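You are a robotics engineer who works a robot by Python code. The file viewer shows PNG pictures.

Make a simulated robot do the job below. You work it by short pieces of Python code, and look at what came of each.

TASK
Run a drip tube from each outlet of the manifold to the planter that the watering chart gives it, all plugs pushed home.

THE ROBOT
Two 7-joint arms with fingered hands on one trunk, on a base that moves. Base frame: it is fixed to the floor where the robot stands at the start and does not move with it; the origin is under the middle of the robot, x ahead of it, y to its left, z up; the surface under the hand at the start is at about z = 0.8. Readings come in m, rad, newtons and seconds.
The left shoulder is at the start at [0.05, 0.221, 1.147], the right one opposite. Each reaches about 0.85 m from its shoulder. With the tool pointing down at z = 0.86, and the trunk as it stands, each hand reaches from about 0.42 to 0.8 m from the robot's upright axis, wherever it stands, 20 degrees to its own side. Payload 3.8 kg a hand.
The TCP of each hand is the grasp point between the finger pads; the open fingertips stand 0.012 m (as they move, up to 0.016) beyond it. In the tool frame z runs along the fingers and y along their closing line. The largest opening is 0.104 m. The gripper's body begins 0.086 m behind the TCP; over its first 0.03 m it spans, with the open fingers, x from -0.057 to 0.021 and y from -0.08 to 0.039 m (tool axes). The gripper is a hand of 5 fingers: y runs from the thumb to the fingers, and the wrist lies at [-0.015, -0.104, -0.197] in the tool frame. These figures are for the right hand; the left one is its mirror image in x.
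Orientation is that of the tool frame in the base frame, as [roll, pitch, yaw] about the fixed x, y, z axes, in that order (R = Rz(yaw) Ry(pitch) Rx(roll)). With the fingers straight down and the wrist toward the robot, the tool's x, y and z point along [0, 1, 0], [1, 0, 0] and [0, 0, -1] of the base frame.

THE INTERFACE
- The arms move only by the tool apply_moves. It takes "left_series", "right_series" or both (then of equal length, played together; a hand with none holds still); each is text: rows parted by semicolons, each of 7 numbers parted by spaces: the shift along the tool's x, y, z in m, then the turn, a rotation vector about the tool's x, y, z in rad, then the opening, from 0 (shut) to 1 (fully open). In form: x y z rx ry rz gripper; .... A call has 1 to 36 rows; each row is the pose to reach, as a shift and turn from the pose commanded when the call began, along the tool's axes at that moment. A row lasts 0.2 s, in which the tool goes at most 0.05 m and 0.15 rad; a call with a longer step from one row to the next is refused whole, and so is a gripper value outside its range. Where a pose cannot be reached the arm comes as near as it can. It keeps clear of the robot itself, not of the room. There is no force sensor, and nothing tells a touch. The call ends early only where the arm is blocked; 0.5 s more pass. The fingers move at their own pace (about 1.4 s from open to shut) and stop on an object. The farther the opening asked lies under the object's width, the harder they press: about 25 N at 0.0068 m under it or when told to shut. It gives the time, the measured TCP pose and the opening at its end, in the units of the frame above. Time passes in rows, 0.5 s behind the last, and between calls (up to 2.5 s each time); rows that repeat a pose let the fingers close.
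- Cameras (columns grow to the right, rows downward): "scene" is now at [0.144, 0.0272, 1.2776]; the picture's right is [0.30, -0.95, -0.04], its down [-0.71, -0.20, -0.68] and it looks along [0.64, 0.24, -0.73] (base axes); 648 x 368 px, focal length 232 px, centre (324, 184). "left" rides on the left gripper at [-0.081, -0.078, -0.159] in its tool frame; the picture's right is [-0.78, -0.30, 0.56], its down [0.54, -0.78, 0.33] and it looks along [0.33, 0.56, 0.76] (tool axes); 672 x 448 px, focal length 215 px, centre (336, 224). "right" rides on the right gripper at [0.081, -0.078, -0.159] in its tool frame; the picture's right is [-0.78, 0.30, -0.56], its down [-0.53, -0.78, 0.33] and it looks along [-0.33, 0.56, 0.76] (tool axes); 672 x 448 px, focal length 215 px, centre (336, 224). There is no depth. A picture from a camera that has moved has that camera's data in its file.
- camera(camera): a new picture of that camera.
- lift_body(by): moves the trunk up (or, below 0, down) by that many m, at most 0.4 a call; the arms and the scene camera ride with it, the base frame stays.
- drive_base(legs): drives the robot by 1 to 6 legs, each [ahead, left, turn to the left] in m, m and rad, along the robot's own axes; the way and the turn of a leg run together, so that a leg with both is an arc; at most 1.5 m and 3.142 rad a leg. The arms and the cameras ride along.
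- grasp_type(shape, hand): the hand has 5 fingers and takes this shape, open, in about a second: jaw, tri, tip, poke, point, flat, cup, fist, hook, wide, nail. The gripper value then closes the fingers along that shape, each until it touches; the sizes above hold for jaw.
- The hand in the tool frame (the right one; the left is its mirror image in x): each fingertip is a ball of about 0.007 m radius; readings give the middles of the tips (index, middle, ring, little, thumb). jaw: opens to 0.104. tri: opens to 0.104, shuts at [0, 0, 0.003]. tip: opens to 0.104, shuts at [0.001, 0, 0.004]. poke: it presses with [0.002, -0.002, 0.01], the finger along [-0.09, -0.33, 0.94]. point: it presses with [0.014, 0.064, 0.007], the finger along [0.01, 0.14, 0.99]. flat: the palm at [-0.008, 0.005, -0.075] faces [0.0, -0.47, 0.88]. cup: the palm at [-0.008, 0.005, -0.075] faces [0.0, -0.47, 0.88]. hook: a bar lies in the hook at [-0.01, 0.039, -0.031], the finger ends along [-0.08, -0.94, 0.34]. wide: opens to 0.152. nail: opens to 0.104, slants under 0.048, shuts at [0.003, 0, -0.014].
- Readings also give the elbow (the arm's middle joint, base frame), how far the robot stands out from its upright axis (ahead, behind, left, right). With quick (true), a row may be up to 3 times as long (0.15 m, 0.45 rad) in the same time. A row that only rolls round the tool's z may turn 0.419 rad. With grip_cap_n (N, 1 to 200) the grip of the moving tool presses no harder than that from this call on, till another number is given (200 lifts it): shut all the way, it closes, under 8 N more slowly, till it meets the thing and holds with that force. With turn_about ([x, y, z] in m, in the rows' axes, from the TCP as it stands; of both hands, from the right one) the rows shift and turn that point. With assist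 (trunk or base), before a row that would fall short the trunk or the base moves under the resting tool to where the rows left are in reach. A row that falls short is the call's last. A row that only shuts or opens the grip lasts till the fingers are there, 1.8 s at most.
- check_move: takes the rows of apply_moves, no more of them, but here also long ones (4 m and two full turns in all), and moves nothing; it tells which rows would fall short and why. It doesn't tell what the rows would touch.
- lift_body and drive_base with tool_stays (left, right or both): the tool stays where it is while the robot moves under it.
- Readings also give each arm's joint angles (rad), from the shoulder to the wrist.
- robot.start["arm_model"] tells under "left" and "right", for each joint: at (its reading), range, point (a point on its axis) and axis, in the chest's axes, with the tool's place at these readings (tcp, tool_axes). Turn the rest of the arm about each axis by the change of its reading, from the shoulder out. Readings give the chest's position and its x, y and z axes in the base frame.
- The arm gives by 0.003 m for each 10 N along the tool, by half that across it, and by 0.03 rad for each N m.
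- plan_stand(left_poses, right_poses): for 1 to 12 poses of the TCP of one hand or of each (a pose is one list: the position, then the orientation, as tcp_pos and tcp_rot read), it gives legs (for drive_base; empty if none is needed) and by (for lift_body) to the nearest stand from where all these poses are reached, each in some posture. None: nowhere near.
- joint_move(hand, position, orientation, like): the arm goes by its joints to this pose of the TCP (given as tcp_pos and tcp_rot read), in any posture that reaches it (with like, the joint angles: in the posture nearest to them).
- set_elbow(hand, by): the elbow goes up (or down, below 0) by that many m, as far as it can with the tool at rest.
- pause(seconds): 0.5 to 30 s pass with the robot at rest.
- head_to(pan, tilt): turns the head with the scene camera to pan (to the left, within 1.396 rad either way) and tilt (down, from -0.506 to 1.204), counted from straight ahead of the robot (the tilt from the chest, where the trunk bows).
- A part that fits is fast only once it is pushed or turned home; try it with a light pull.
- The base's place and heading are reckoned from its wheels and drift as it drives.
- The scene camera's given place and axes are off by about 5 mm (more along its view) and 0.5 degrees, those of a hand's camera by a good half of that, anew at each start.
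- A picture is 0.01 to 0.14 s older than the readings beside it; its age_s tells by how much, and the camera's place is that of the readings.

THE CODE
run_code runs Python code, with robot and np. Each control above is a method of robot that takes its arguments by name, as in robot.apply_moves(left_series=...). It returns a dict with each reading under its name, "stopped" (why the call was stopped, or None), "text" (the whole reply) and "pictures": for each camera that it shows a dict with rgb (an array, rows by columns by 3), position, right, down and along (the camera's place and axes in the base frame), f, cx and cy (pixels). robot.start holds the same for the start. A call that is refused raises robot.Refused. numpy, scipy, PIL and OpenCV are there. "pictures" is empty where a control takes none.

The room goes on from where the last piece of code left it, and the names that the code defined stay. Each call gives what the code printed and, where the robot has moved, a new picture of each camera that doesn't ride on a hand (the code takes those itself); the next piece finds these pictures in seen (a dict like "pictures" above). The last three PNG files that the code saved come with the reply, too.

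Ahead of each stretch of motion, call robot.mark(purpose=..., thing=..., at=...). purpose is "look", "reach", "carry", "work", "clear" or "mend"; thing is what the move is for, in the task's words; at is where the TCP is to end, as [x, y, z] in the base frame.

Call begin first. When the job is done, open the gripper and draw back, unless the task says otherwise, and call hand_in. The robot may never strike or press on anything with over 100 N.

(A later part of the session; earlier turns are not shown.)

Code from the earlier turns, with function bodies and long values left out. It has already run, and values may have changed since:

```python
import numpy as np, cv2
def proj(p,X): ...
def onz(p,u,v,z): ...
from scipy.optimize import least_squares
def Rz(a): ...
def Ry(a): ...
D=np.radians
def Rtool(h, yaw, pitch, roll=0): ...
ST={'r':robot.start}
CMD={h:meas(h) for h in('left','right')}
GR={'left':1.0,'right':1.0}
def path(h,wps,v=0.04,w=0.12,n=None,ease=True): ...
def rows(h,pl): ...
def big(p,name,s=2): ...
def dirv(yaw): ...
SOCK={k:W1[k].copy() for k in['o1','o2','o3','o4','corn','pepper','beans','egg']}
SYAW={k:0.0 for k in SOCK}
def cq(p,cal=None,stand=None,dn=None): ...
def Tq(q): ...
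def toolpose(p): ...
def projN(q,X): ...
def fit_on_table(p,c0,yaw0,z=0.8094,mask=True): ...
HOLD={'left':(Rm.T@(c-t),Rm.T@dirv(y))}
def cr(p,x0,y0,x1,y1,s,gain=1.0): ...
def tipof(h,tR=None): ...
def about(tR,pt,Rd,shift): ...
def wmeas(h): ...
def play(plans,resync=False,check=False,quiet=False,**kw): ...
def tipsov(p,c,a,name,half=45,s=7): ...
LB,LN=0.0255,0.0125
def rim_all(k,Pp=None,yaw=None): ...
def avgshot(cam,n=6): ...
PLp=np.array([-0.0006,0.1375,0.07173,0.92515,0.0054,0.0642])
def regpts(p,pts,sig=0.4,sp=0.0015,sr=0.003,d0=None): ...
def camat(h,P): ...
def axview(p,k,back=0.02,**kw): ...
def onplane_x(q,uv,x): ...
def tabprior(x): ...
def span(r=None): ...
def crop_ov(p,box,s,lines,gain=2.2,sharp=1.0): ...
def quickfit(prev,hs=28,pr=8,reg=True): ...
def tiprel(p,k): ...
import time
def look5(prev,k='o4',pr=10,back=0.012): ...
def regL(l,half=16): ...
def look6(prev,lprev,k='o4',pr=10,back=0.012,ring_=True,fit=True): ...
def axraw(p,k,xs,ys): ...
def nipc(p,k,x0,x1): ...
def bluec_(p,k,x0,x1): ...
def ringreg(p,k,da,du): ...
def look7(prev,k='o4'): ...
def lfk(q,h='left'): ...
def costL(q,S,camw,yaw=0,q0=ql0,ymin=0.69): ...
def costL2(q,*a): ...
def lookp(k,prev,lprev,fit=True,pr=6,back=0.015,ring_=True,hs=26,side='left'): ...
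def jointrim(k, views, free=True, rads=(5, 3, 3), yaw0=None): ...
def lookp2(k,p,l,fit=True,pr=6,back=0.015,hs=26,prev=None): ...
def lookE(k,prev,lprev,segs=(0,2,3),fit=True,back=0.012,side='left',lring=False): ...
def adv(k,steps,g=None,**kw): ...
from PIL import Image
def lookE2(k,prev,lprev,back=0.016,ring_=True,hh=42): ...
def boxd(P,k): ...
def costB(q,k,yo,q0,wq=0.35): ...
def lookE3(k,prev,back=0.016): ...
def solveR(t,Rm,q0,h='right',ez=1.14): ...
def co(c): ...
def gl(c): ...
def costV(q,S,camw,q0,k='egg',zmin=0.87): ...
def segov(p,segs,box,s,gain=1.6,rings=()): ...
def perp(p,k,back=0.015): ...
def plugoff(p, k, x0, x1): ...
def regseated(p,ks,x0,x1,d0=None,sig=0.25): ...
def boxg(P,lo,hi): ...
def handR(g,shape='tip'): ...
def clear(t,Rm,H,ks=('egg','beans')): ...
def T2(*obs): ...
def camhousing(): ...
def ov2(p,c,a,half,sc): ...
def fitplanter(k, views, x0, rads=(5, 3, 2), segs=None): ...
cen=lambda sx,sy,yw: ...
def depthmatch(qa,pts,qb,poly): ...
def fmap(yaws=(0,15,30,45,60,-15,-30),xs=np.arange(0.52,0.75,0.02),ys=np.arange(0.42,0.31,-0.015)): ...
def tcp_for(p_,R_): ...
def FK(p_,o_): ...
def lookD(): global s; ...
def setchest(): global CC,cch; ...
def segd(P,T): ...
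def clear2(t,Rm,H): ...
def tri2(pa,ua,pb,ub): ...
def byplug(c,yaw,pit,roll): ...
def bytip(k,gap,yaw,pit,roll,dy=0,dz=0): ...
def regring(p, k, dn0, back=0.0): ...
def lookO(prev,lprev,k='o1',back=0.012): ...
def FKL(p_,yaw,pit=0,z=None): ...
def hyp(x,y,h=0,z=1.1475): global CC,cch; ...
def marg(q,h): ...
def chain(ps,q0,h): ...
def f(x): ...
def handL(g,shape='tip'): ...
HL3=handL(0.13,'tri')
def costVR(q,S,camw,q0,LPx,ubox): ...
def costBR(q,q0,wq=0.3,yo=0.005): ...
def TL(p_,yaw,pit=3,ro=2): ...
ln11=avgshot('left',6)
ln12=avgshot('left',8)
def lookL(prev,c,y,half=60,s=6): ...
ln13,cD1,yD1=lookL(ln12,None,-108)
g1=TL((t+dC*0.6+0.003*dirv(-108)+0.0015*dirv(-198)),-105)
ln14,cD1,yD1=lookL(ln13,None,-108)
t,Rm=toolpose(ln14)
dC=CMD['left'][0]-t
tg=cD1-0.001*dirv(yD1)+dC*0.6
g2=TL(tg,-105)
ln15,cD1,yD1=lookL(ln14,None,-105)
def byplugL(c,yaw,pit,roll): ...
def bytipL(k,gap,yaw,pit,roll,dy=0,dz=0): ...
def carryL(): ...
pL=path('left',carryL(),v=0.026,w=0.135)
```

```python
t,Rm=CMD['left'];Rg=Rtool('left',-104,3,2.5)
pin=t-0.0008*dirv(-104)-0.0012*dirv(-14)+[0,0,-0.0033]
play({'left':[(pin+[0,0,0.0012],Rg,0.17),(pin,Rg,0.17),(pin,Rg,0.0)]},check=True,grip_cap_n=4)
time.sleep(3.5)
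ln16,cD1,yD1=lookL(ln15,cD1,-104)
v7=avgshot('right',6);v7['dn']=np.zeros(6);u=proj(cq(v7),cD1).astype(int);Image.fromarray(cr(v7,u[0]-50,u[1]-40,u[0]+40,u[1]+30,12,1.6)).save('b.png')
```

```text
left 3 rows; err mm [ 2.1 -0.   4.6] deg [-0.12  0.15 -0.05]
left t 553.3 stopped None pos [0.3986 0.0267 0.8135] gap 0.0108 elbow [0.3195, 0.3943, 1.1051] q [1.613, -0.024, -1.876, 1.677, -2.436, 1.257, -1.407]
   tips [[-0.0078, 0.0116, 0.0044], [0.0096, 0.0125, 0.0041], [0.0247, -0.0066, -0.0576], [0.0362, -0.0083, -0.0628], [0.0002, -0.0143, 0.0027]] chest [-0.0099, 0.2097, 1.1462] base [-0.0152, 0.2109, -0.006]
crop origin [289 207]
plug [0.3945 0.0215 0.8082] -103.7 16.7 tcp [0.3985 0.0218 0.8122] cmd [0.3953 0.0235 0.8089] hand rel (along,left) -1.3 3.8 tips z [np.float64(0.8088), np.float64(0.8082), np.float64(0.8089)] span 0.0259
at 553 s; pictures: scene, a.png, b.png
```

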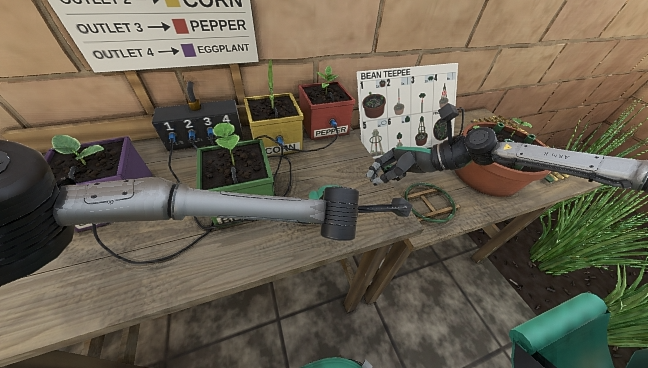

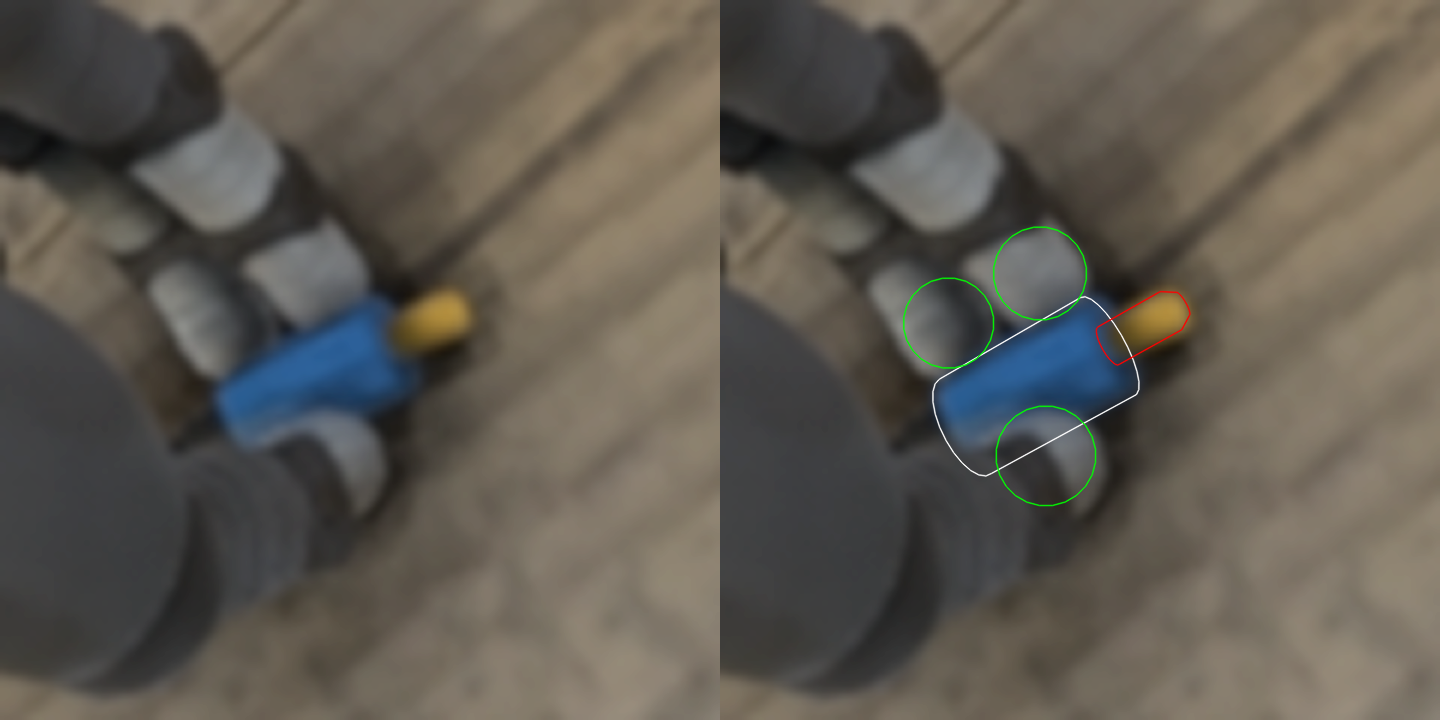

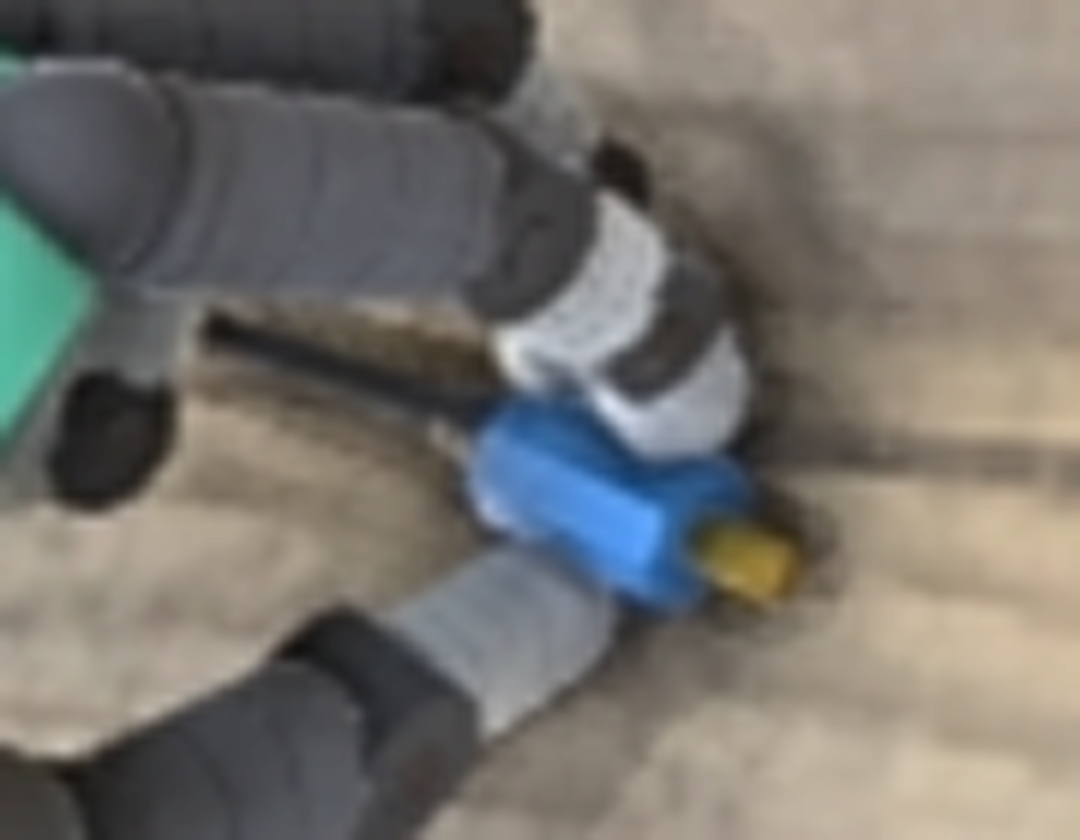

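```python
t,Rm=toolpose(ln16);HOLD['left']=(np.array([-0.0012,-0.0008,0.003]),Rm.T@dirv(-103.7));print(HOLD['left'])
pL=path('left',carryL(),v=0.026,w=0.135);n=len(pL)
tr,Rr=CMD['right'];n0=n-7
pR=[(tr,Rr,GR['right'])]*n0+path('right',[(tr+[0.0,0.09,-0.012],Rr)],n=n-n0)
HRv=handR(0.12,'tri')
print(n,[round(float((np.linalg.norm((p_+HL3[:,:3]@R_.T)[:,None]-(p2+HRv[:,:3]@R2.T)[None],axis=2)-HL3[:,3][:,None]-HRv[:,3][None]).min()),3) for (p_,R_,g_),(p2,R2,_) in zip(pL,pR)])
print([(p_+R_@HOLD['left'][0]).round(3).tolist() for p_,R_,g_ in pL[:6]])
cam=camat('right',pR[-1][:2]);print(cam['position'].round(3),proj(cam,SOCK['beans']).round(),proj(cam,SOCK['beans']-[0.05,0,0]).round())
P=pL[-1][0]+HL3[:,:3]@pL[-1][1].T
for X in(SOCK['beans'],SOCK['beans']-[0.012,0,0],SOCK['beans']-[0.022,0,0]):
    d=X-cam['position'];d/=np.linalg.norm(d);w=P-cam['position'];print((np.linalg.norm(w-np.outer(w@d,d),axis=1)-HL3[:,3]).round(3)[[1,6,7,8,14,15,16,18]])
print(robot.check_move(left_series=rows('left',pL),right_series=rows('right',pR))['text'][:200])
```

```text
(array([-0.0012, -0.0008,  0.003 ]), array([-0.99854998,  0.00624426,  0.05346913]))
16 [0.081, 0.088, 0.1, 0.117, 0.116, 0.117, 0.121, 0.129, 0.139, 0.15, 0.16, 0.17, 0.178, 0.165, 0.15, 0.143]
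[[0.394, 0.023, 0.808], [0.394, 0.027, 0.812], [0.392, 0.034, 0.815], [0.388, 0.046, 0.816], [0.383, 0.06, 0.817], [0.38, 0.074, 0.818]]
[ 0.411 -0.082  1.036] [176. 252.] [163. 292.]
[0.027 0.025 0.027 0.036 0.061 0.078 0.073 0.111]
[0.017 0.015 0.019 0.03  0.058 0.073 0.07  0.113]
[0.008 0.006 0.013 0.025 0.055 0.07  0.067 0.115]
every row is in reach
left fingertips at the last pose, as now bent (base frame): [[0.438, 0.231, 0.862], [0.421, 0.231, 0.858], [0.394, 0.216, 0.916], [0.382, 0.215, 0.92], [0.43, 0.205, 0.863]]
righ
at 553 s; pictures: scene
```

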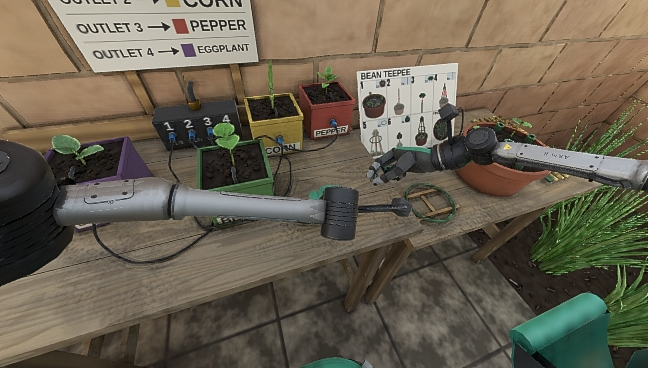

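```python
t,Rm=CMD['left'];up=(t+[0,0.001,0.008],Rm,0.0);CMD['left']=up[:2]
W=carryL();W[0]=byplugL([0.393,0.03,0.817],-92,3,2);W[1]=byplugL([0.382,0.065,0.82],-70,4,1);W[2]=byplugL([0.374,0.115,0.826],-46,5,0)
pL=[up]+path('left',W,v=0.026,w=0.135);CMD['left']=(t,Rm);n=len(pL);n0=n-7
pR=[(tr,Rr,GR['right'])]*n0+path('right',[(tr+[0.0,0.10,-0.012],Rr)],n=n-n0)
robot.mark(purpose='carry',thing='plug of the last tube to the beans',at=pL[-1][0].tolist())
play({'left':pL,'right':pR},check=True)
time.sleep(3.5)
e1=avgshot('left',2);e1=avgshot('left',12);e1['dn']=np.zeros(6);big(e1,'a.png')
w1=avgshot('right',8);w1['dn']=np.zeros(6)
Image.fromarray(np.vstack([axview(w1,'beans',back=0.02,sharp=0.5,gain=1.6,hx=0.032,hy=0.016,res=0.00005),axview(e1,'beans',back=0.02,sharp=1.0,gain=1.8,hx=0.032,hy=0.016,res=0.00005)])).save('b.png')
```

```text
left 17 rows; err mm [ 4.7  1.4 -0.1] deg [ 0.09 -0.2  -0.16]
left t 557.2 stopped None pos [0.4317 0.2215 0.8637] gap 0.0098 elbow [0.3261, 0.4473, 1.1313] q [1.719, 0.157, -1.787, 1.646, -1.791, 1.927, -0.007]
   tips [[-0.0094, 0.0097, 0.004], [0.008, 0.0109, 0.0037], [0.025, -0.0051, -0.0621], [0.0373, -0.0067, -0.0678], [0.0002, -0.0143, 0.0027]] chest [-0.0063, 0.2094, 1.1454] base [-0.0152, 0.2108, -0.006]
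right 17 rows; err mm [0.9 1.8 0.4] deg [-0.01 -0.08 -0.21]
right t 557.2 stopped None pos [0.4494 0.0107 0.861 ] gap 0.0133 elbow [0.1001, -0.2982, 1.135] q [1.864, 1.408, -2.173, 2.007, -1.183, 0.323, -2.365]
   tips [[0.0092, 0.012, 0.0053], [-0.0095, 0.013, 0.0038], [-0.025, -0.0069, -0.0555], [-0.0363, -0.0073, -0.0609], [-0.0005, -0.0139, 0.0008]] chest [-0.0063, 0.2094, 1.1454] base [-0.0152, 0.2108, -0.006]
right perp [-0.     0.518  0.856]
left perp [-0.     0.941  0.338]
at 557 s; pictures: scene, a.png, b.png
```

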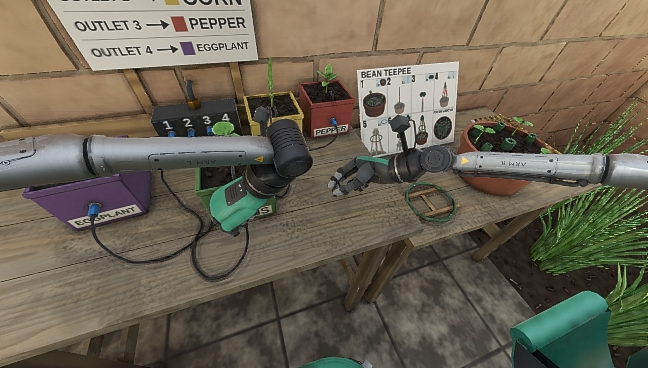

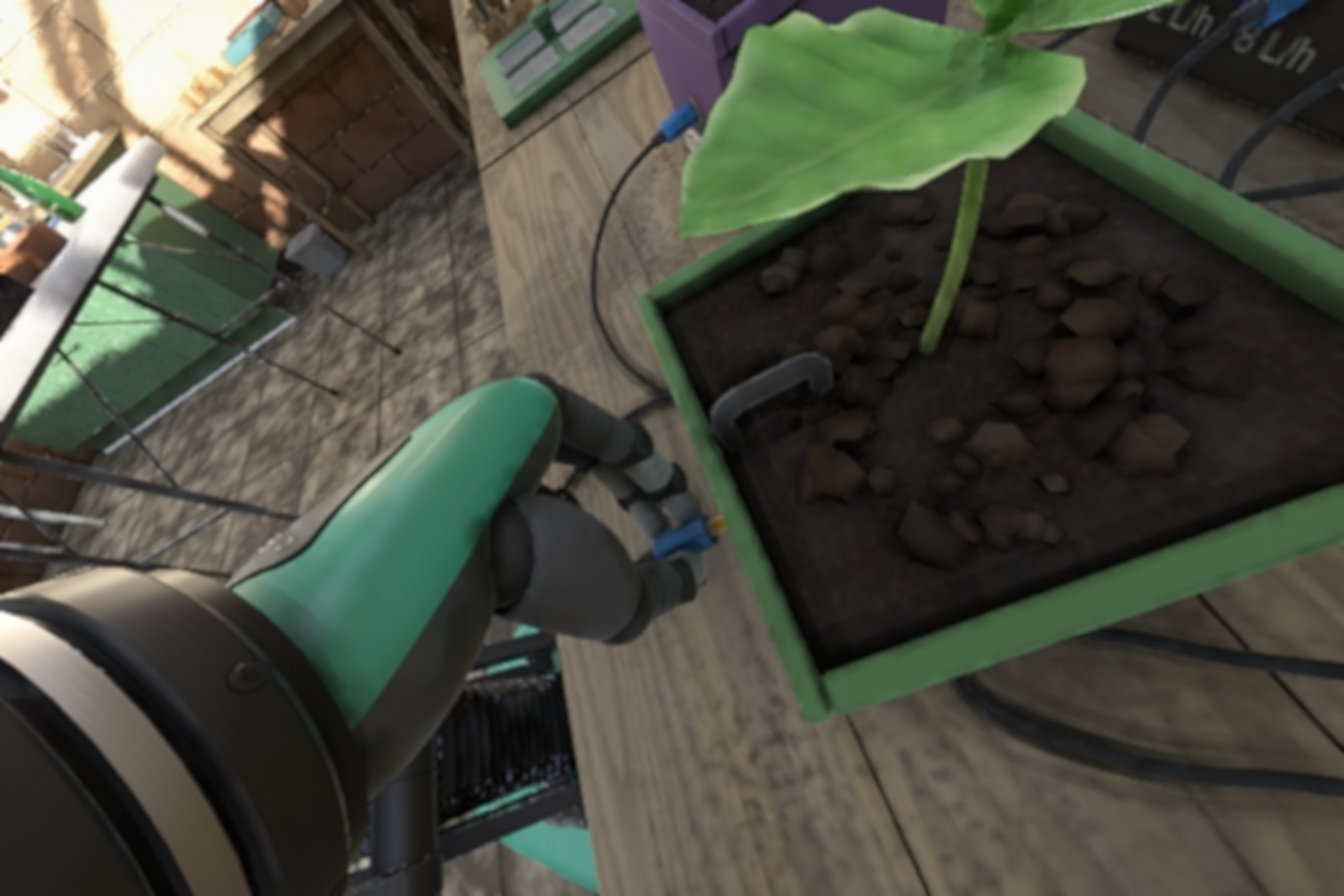

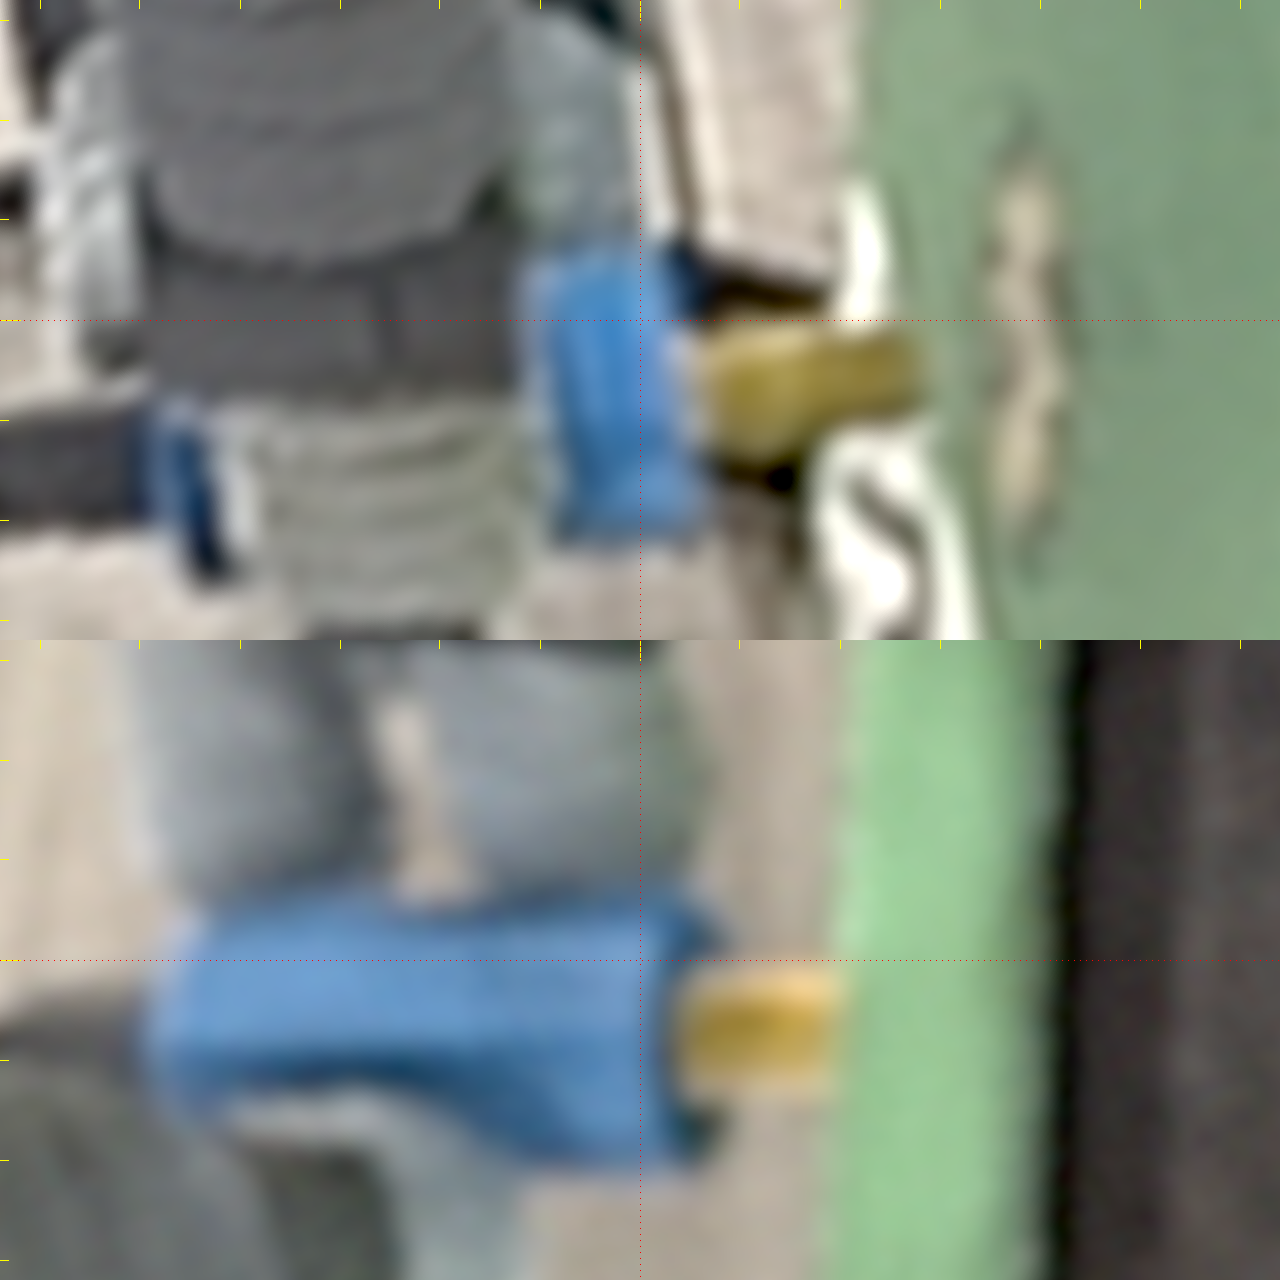

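```python
print(PLp)
def edgept(p,X,tdir,ndir,w=0.005,span_=0.005,ch='green'):
    # offset (m) along ndir (pointing out of the green) where the green ends
    U,V=np.meshgrid(np.linspace(-w,w,21),np.arange(-span_,span_+1e-6,0.0001));P=X+U[...,None]*tdir+V[...,None]*ndir
    uv=projN(cq(p),P.reshape(-1,3)).reshape(U.shape+(2,))-0.5
    if uv.min()<1 or uv[...,0].max()>p['rgb'].shape[1]-2 or uv[...,1].max()>p['rgb'].shape[0]-2:return None
    im=cv2.remap(p['rgb'].astype('f4'),uv[...,0].astype('f4'),uv[...,1].astype('f4'),cv2.INTER_CUBIC).mean(1);g=im[:,1]-(im[:,0]+im[:,2])/2
    d=-np.gradient(cv2.GaussianBlur(g[:,None],(1,0),0,sigmaY=3)[:,0]);i=int(d[5:-5].argmax())+5;ww=np.maximum(d[max(i-12,0):i+13]-d[i]*0.4,0)
    return float((V[max(i-12,0):i+13,0]*ww).sum()/ww.sum()),float(g[max(i-15,0)]-g[min(i+15,len(g)-1)])
def rimobs(p,which):
    xf,xb,hy,z,xi,hi=PLp;o=SOCK['beans'].copy();o[2]=z;ex,ey=np.eye(3)[:2];out=[]
    L={'front':[(o+[xf,y,0],ey,-ex) for y in(-0.055,-0.04,-0.025,0.03,0.045,0.06)],'right':[(o+[x,-hy,0],ex,-ey) for x in(0.012,0.025,0.04,0.06,0.08)],'left':[(o+[x,hy,0],ex,ey) for x in(0.008,0.018,0.028)],
       'right_in':[(o+[x,-hi,0],ex,ey) for x in(0.015,0.03,0.05,0.08)],'front_in':[(o+[xi,y,0],ey,ex) for y in(-0.05,-0.03,0.03,0.05)],'back':[(o+[xb,y,0],ey,ex) for y in(-0.02,0.02,0.05)]}
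    for k_ in which:
        for X,td,nd in L[k_]:
            e=edgept(p,X,td,nd)
            if e:out.append((k_,X,nd,e[0],e[1]))
    return out
for k_,X,nd,e,c_ in rimobs(e1,('front','right','left','right_in','front_in','back')):print(k_,X.round(3),round(e*1000,2),round(c_))
Image.fromarray(segov(e1,rim_all('beans')[0],(300,110,560,380),4,gain=1.8)).save('a.png')
Image.fromarray(segov(ln11,rim_all('beans')[0],(180,0,440,220),5,gain=1.8,rings=('beans',))).save('b.png')
```

```text
[-6.0000e-04  1.3890e-01  7.1730e-02  9.2515e-01  5.4000e-03  6.4200e-02]
front [0.461 0.162 0.925] -0.7 28
front [0.461 0.177 0.925] -0.65 30
front [0.461 0.192 0.925] -0.72 25
front [0.461 0.247 0.925] -0.63 28
front [0.461 0.262 0.925] -0.69 28
front [0.461 0.277 0.925] -0.78 28
right [0.474 0.145 0.925] 1.1 31
right [0.487 0.145 0.925] 1.19 31
right [0.502 0.145 0.925] 1.23 32
right [0.522 0.145 0.925] 1.29 32
right [0.542 0.145 0.925] 1.17 29
left [0.47  0.289 0.925] -2.55 19
left [0.48  0.289 0.925] -2.27 23
left [0.49  0.289 0.925] -2.38 22
right_in [0.477 0.153 0.925] -0.69 31
right_in [0.492 0.153 0.925] -0.74 32
right_in [0.512 0.153 0.925] -0.7 32
right_in [0.542 0.153 0.925] -0.74 32
front_in [0.467 0.167 0.925] 0.5 26
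front_in [0.467 0.187 0.925] 0.6 27
front_in [0.467 0.247 0.925] 0.77 26
front_in [0.467 0.267 0.925] 0.49 24
back [0.601 0.237 0.925] -0.25 33
back [0.601 0.267 0.925] 3.89 5
at 557 s; pictures: a.png, b.png
```

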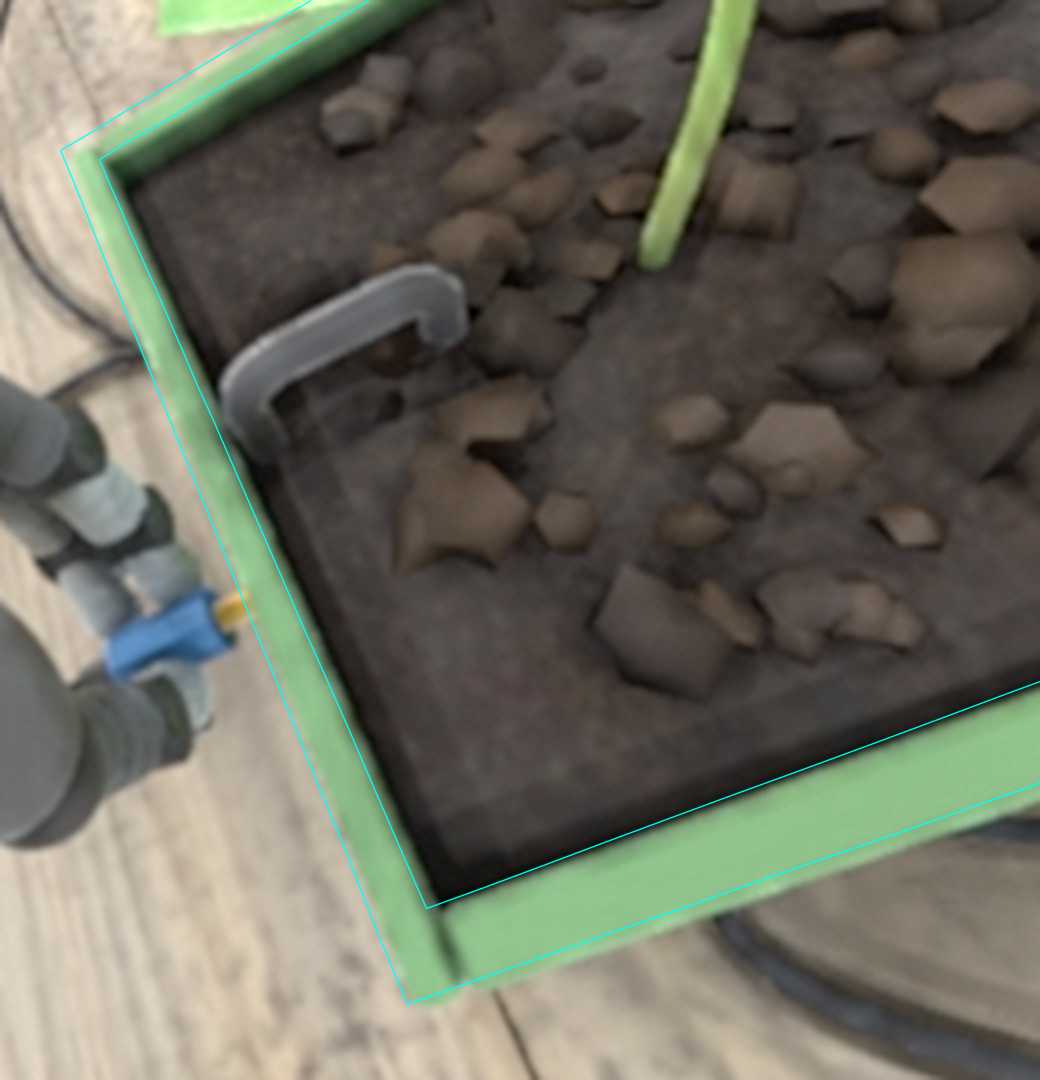

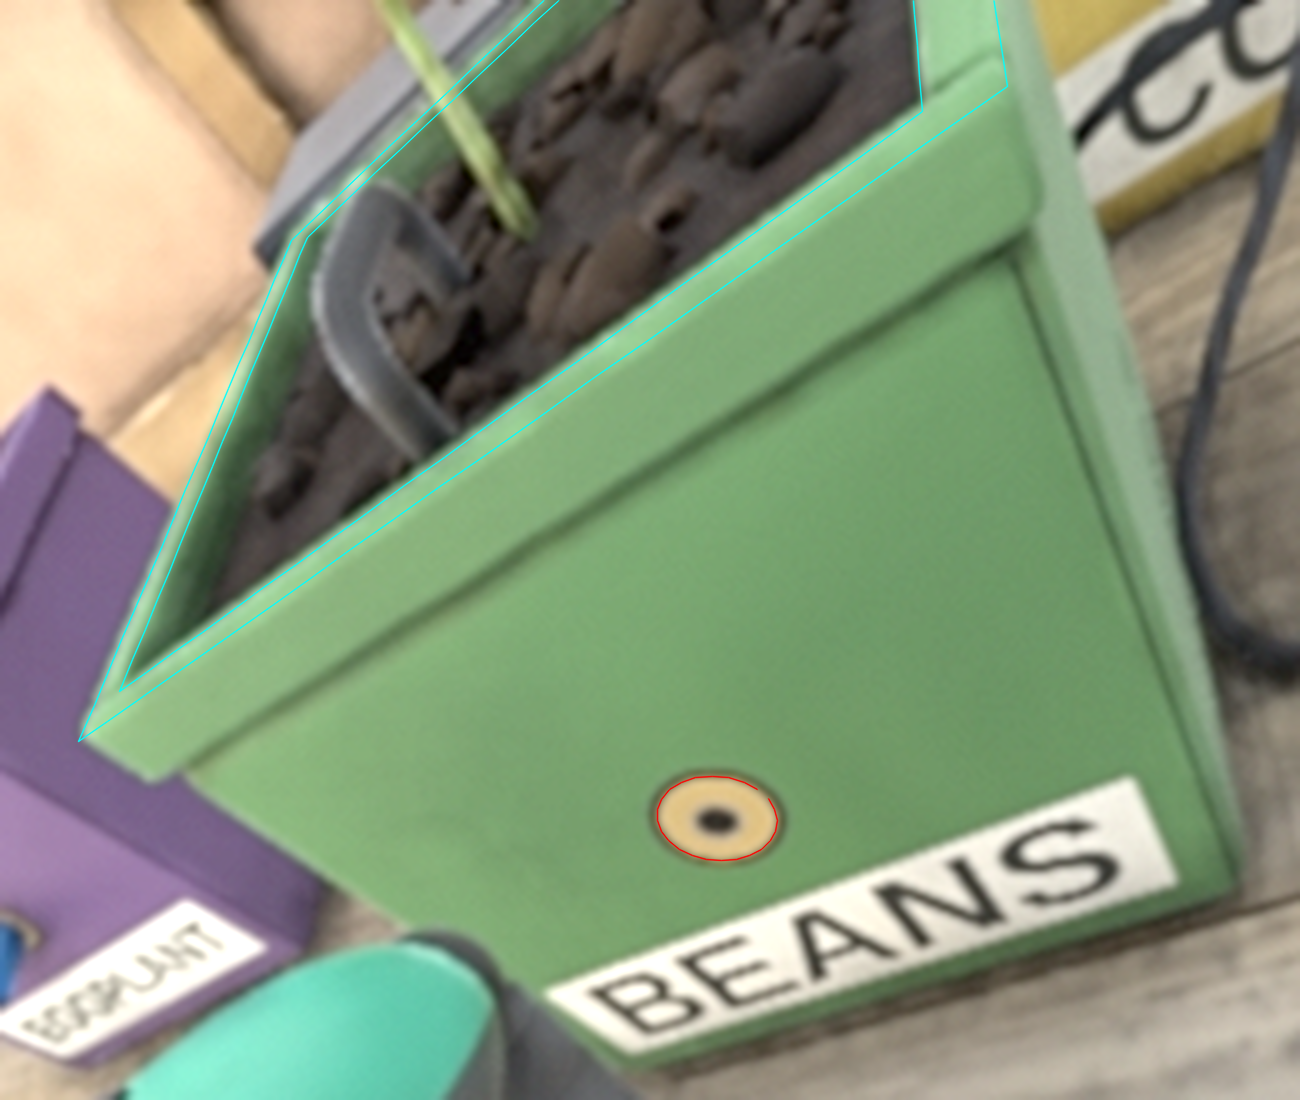

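```python
def regrim(p,d0=None):
    p['dn']=np.zeros(6) if d0 is None else d0.copy();bias={'front':0.0,'right':0.0002,'left':-0.0011,'right_in':0.0002,'front_in':0.0}
    for it in range(2):
        ob=[(k_,X,nd,e) for k_,X,nd,e,c_ in rimobs(p,bias) if c_>14];uv=[proj(cq(p),X+nd*e) for k_,X,nd,e in ob]
        def f(d):
            q=cq(p,dn=d);return np.r_[[((onz(q,*u,X[2])-X)@nd-bias[k_])/(0.0005 if k_=='left' else 0.00025) for (k_,X,nd,e),u in zip(ob,uv)],d/np.array([.001]*3+[.002]*3)]
        so=least_squares(f,p['dn'],x_scale=0.001,loss='soft_l1');p['dn']=so.x
    print('rim dn',(so.x*1000).round(1),'rms',np.sqrt((so.fun[:-6]**2).mean()).round(2),len(ob))
regrim(e1)
regpts(w1,[(SOCK['beans'],proj(cq(w1),SOCK['beans']+np.array([-0.00075,0,0])-0.00125*perp(w1,'beans',0)))],sig=0.1)
def advL(steps,g=None,rot=None,**kw):
    t,Rm=CMD['left'];g=GR['left'] if g is None else g;pl=[]
    for i,d in enumerate(steps):
        if rot is None:pl.append((t+np.array(d)*1e-3,Rm,g))
        else:
            w=(i+1)/len(steps);pl.append(about((t,Rm),tipof('left'),Rz(D(rot[0]*w))@Ry(-D(rot[1]*w)),np.array(d)*1e-3)+(g,))
    return play({'left':pl},**kw)
def lookB(prev,wprev,back=0.012):
    p=avgshot('left',2);p=avgshot('left',12);w=avgshot('right',10);regrim(p);w['dn']=wprev['dn'].copy()
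    u=proj(cq(wprev),SOCK['beans']).astype(int);sl_=(slice(u[1]-75,u[1]-8),slice(u[0]-45,u[0]+75))
    try:
        cc,W=cv2.findTransformECC(wprev['rgb'][sl_].astype('f4')[...,1],w['rgb'][sl_].astype('f4')[...,1],np.eye(2,3,dtype='f4'),cv2.MOTION_TRANSLATION);print('right shift',W[:,2].round(2),round(cc,3))
        regpts(w,[(SOCK['beans'],proj(cq(wprev),SOCK['beans'])+W[:,2])],sig=0.1,d0=wprev['dn'].copy())
    except cv2.error:print('no ecc')
    tp=np.array(ST['r']['left_fingertips']);print('span',round(tp[0][1]-tp[4][1],4),'tcp',toolpose(p)[0].round(4))
    Image.fromarray(np.hstack([cr(x,312,232,382,292,10,1.9) for x in (prev,p)])).save('c.png')
    Image.fromarray(np.vstack([axview(w,'beans',back=back,sharp=0.5,gain=1.6,hx=0.032,hy=0.016,res=0.00005),axview(p,'beans',back=back,sharp=1.0,gain=1.8,hx=0.032,hy=0.016,res=0.00005)])).save('b.png');return p,w
print(toolpose(e1)[0].round(4),wmeas('left')[0].round(4),CMD['left'][0].round(4))
robot.mark(purpose='work',thing='plug into the beans planter',at=(CMD['left'][0]+[0.017,0.003,0.003]).tolist())
advL([(0.5,1.5,0),(1.5,2.8,0.2)],rot=(1.5,-4.5),check=True)
time.sleep(3.5)
e2,w2=lookB(e1,w1)
```

```text
rim dn [-0.9 -0.6  0.4  0.2 -0.6 -0.2] rms 0.32 22
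dn [-0.6 -0.7 -0.3  0.7 -0.9  0.6] [-0. -0.]
[0.4279 0.2189 0.8634] [0.4296 0.2184 0.8637] [0.4249 0.217  0.8638]
left 2 rows; err mm [2.8 0.8 0.6] deg [-0.05 -0.   -0.28]
left t 558.1 stopped None pos [0.4314 0.223  0.8667] gap 0.0098 elbow [0.3268, 0.4432, 1.1464] q [1.761, 0.145, -1.813, 1.588, -1.684, 1.901, -0.059]
   tips [[-0.0094, 0.0097, 0.004], [0.008, 0.0109, 0.0037], [0.025, -0.0051, -0.0621], [0.0373, -0.0067, -0.0678], [0.0002, -0.0143, 0.0027]] chest [-0.0065, 0.2094, 1.1457] base [-0.0152, 0.2108, -0.006]
rim dn [-1.5 -0.2  0.4 -0.1 -1.  -0.7] rms 0.51 19
right shift [-0.12  0.22] 0.992
dn [-0.7 -0.8 -0.4  0.9 -1.1  0.8] [-0. -0.]
span 0.024 tcp [0.428  0.2207 0.8666]
right perp [-0.     0.519  0.854]
left perp [-0.     0.949  0.317]
at 558 s; pictures: scene, c.png, b.png
```

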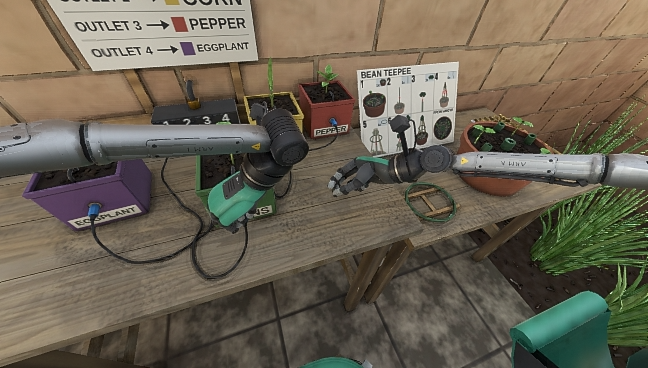

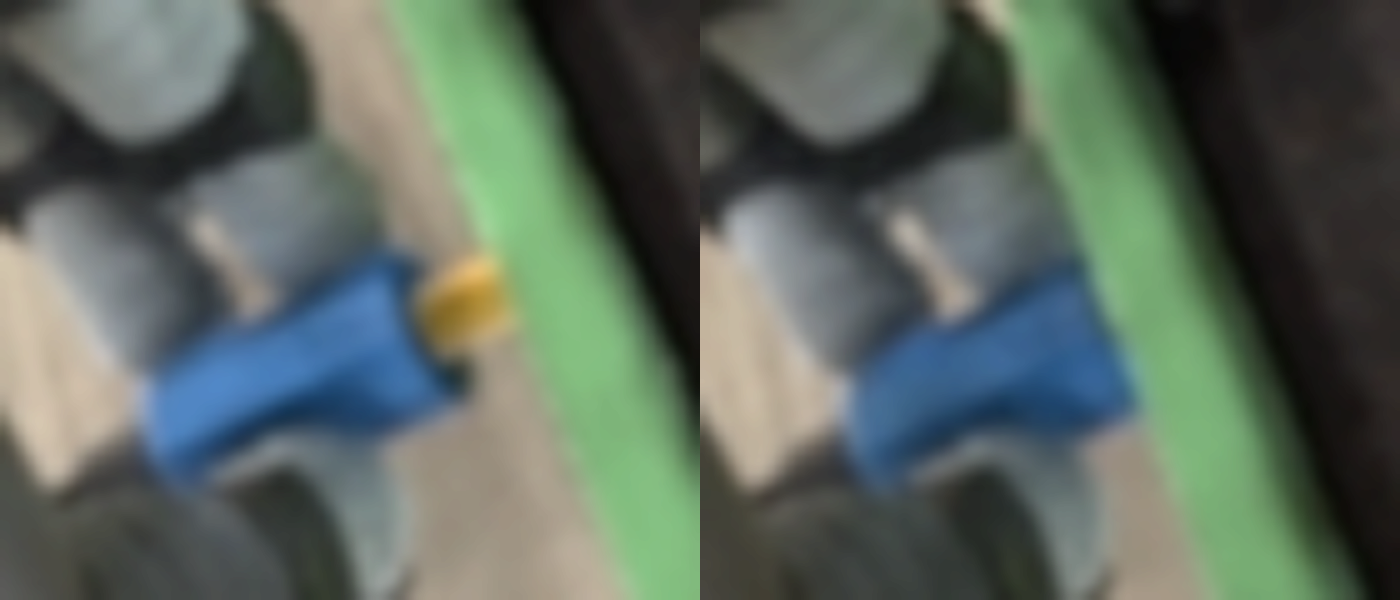

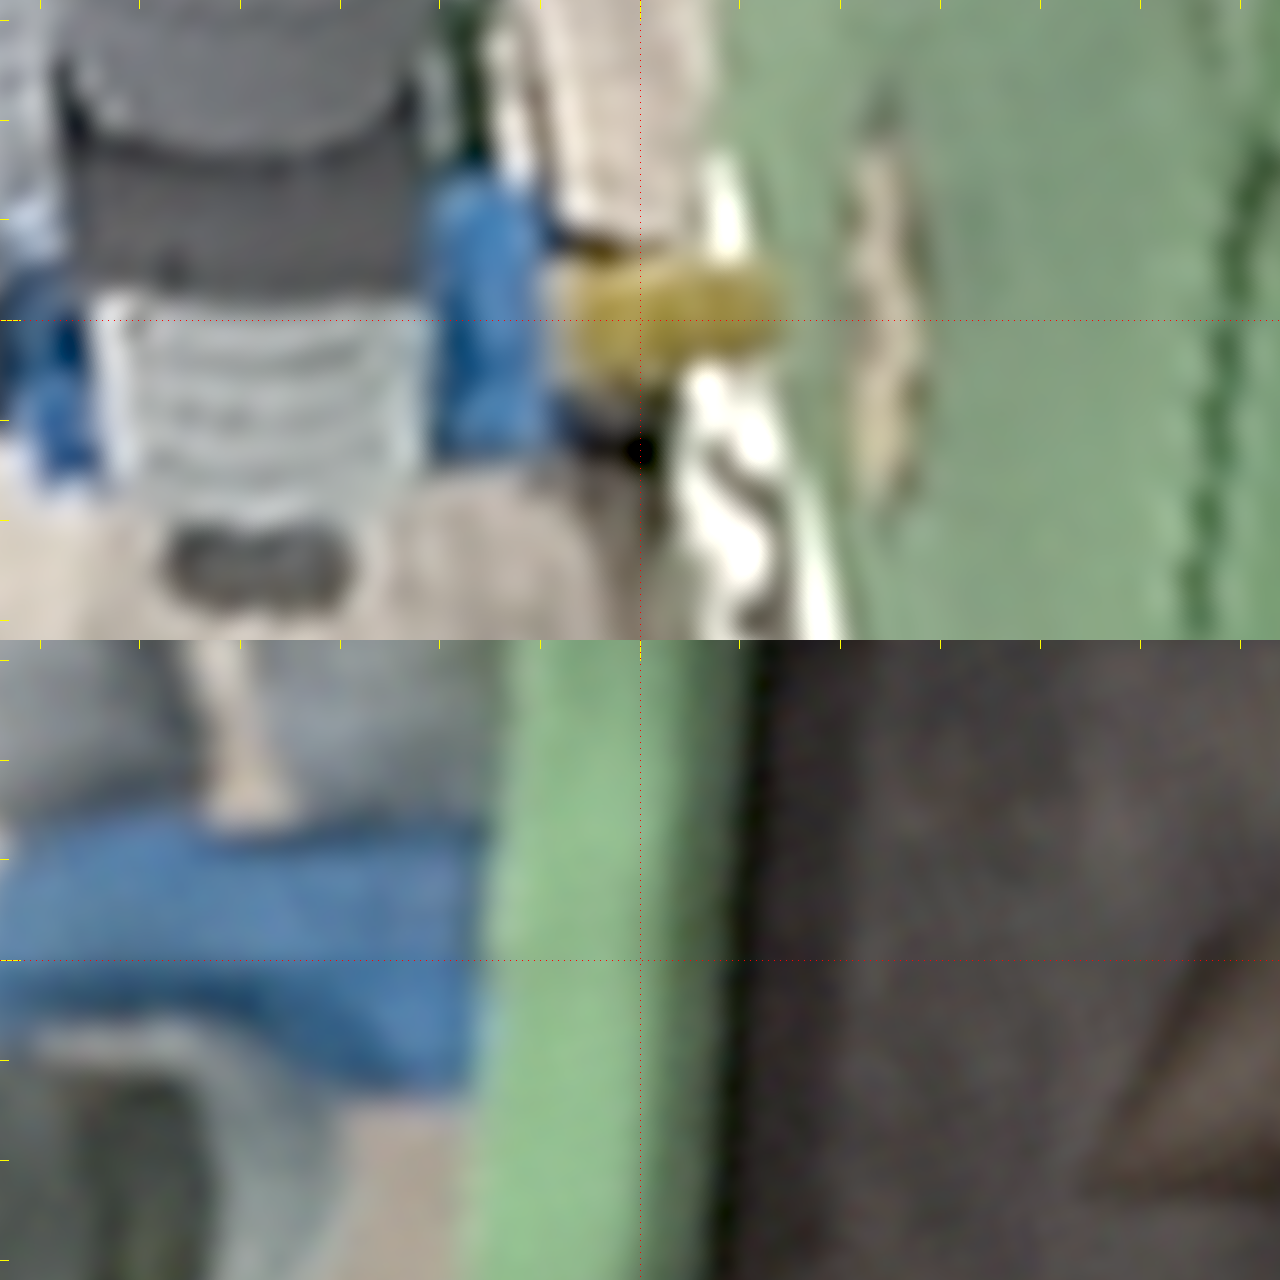

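```python
advL([(4.5,0.3,-0.5),(8.5,0.3,0.0)],check=True)
time.sleep(3.5)
e3,w3=lookB(e2,w2)
```

```text
left 2 rows; err mm [2.  0.5 0.6] deg [-0.05 -0.   -0.28]
left t 558.8 stopped None pos [0.4391 0.2229 0.8667] gap 0.0097 elbow [0.3275, 0.4364, 1.1543] q [1.796, 0.129, -1.855, 1.555, -1.651, 1.861, -0.08]
   tips [[-0.0094, 0.0097, 0.004], [0.008, 0.0109, 0.0037], [0.025, -0.0051, -0.0621], [0.0373, -0.0067, -0.0678], [0.0002, -0.0143, 0.0027]] chest [-0.0077, 0.2091, 1.1452] base [-0.0152, 0.2108, -0.006]
rim dn [-1.8 -0.1 -0.1 -0.  -0.7 -0. ] rms 0.62 19
right shift [-0.03 -0.49] 0.982
dn [-0.7 -0.6 -0.4  0.6 -1.1  0.6] [-0.  0.]
span 0.024 tcp [0.4357 0.2205 0.8677]
right perp [-0.     0.519  0.855]
left perp [-0.     0.95   0.312]
at 559 s; pictures: scene, c.png, b.png
```

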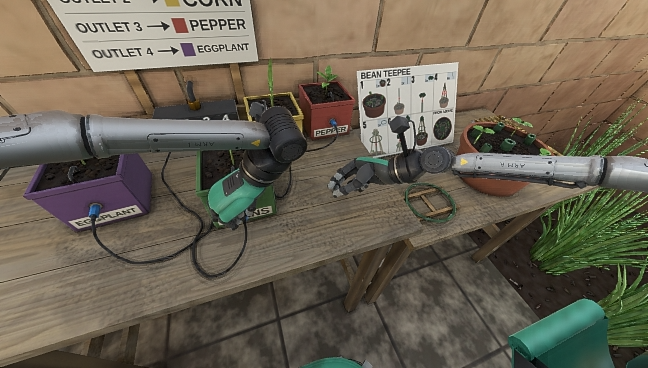

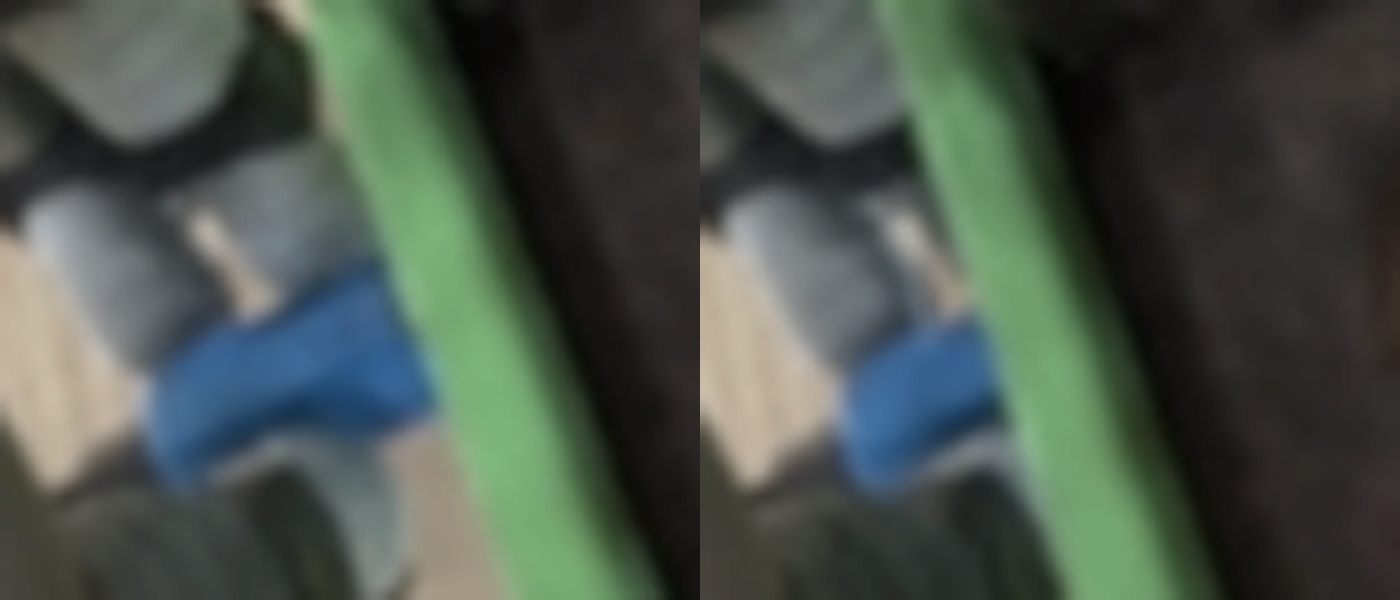

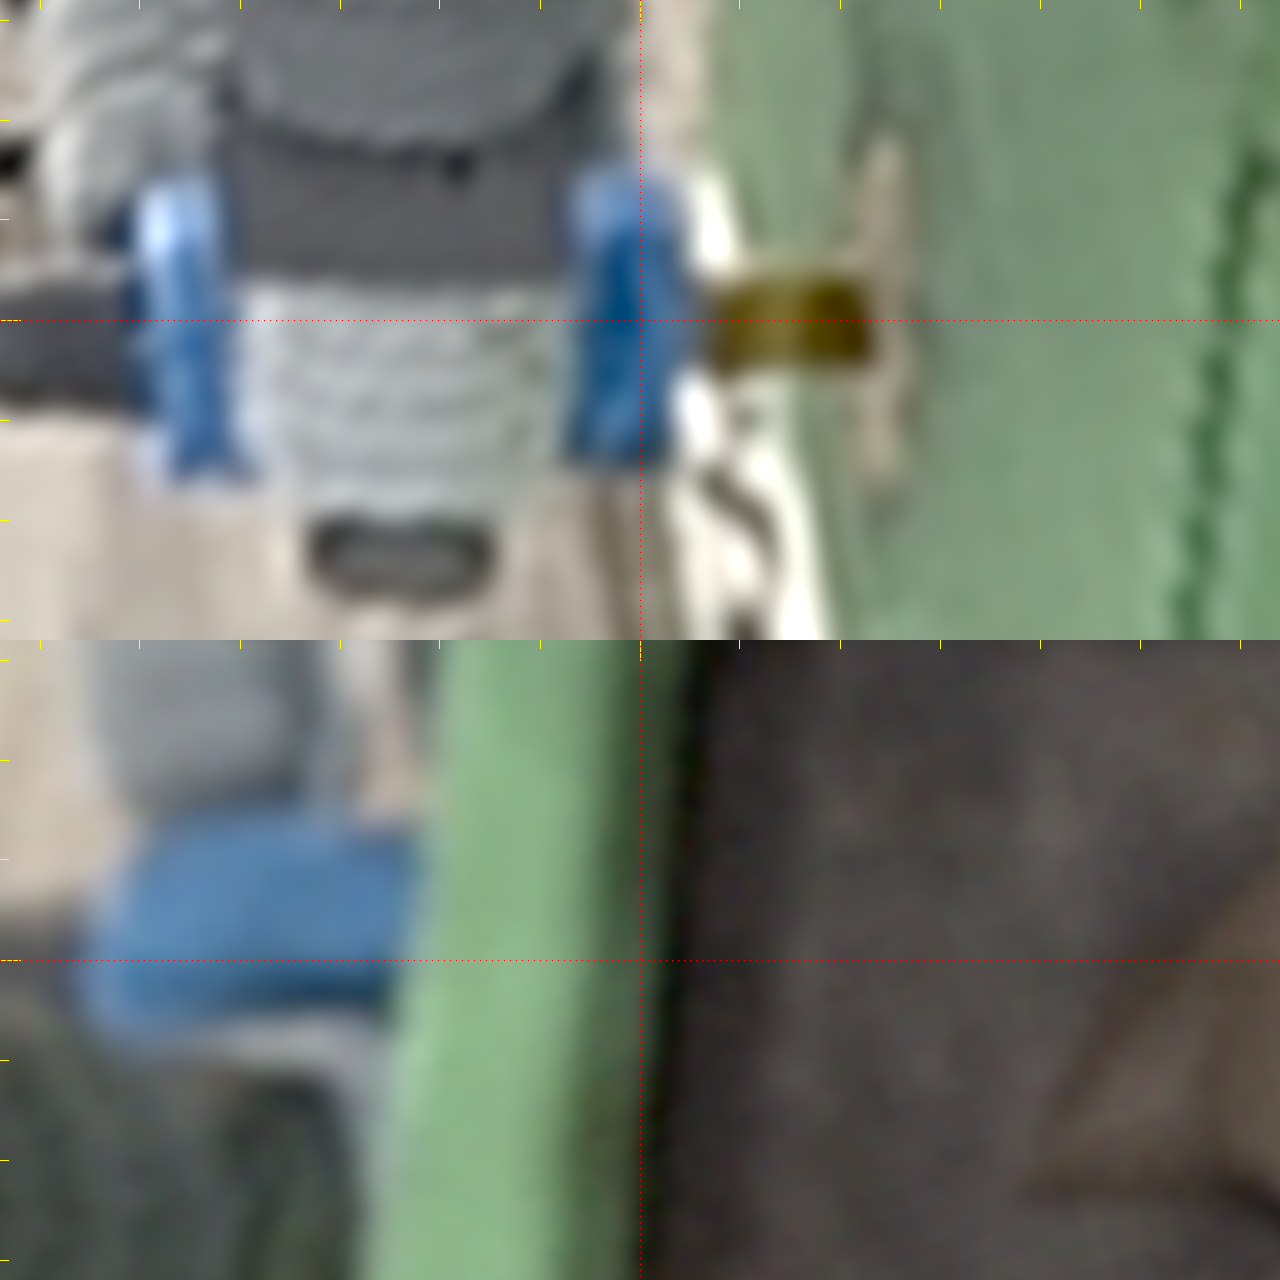

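```python
advL([(2.8,0,0.3)],check=True)
advL([(1.0,0,0),(3.0,0,0),(5.0,0,0)],grip_cap_n=14,check=True)
time.sleep(3.5)
e4,w4=lookB(e3,w3)
```

```text
left 1 rows; err mm [ 2.2 -0.8  1.6] deg [-0.05 -0.   -0.28]
left t 559.5 stopped None pos [0.4421 0.2216 0.868 ] gap 0.0097 elbow [0.3275, 0.4364, 1.1543] q [1.796, 0.129, -1.855, 1.548, -1.653, 1.861, -0.089]
   tips [[-0.0094, 0.0097, 0.004], [0.008, 0.0109, 0.0037], [0.025, -0.0051, -0.0621], [0.0373, -0.0067, -0.0678], [0.0002, -0.0143, 0.0027]] chest [-0.0081, 0.2094, 1.1452] base [-0.0152, 0.2108, -0.006]
left 3 rows; err mm [-0.4  0.3  0.8] deg [-0.18  0.28  0.1 ]
left t 560.3 stopped None pos [0.4445 0.2227 0.8672] gap 0.009 elbow [0.3242, 0.4377, 1.1552] q [1.792, 0.124, -1.855, 1.525, -1.651, 1.861, -0.105]
   tips [[-0.0096, 0.0084, 0.0041], [0.01, 0.0109, 0.0045], [0.0252, -0.0036, -0.0651], [0.0373, -0.0066, -0.0704], [0.0018, -0.0127, 0.0025]] chest [-0.0085, 0.2085, 1.1461] base [-0.0152, 0.2108, -0.006]
rim dn [ 0.1 -0.5  0.  -0.1 -0.7 -1.3] rms 0.84 16
right shift [ 1.19 -0.58] 0.983
dn [-0.9 -0.2 -0.6  0.1 -1.5  0.3] [-0.  0.]
span 0.0211 tcp [0.4411 0.2216 0.8674]
right perp [-0.     0.522  0.853]
left perp [-0.     0.951  0.31 ]
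at 560 s; pictures: scene, c.png, b.png
```

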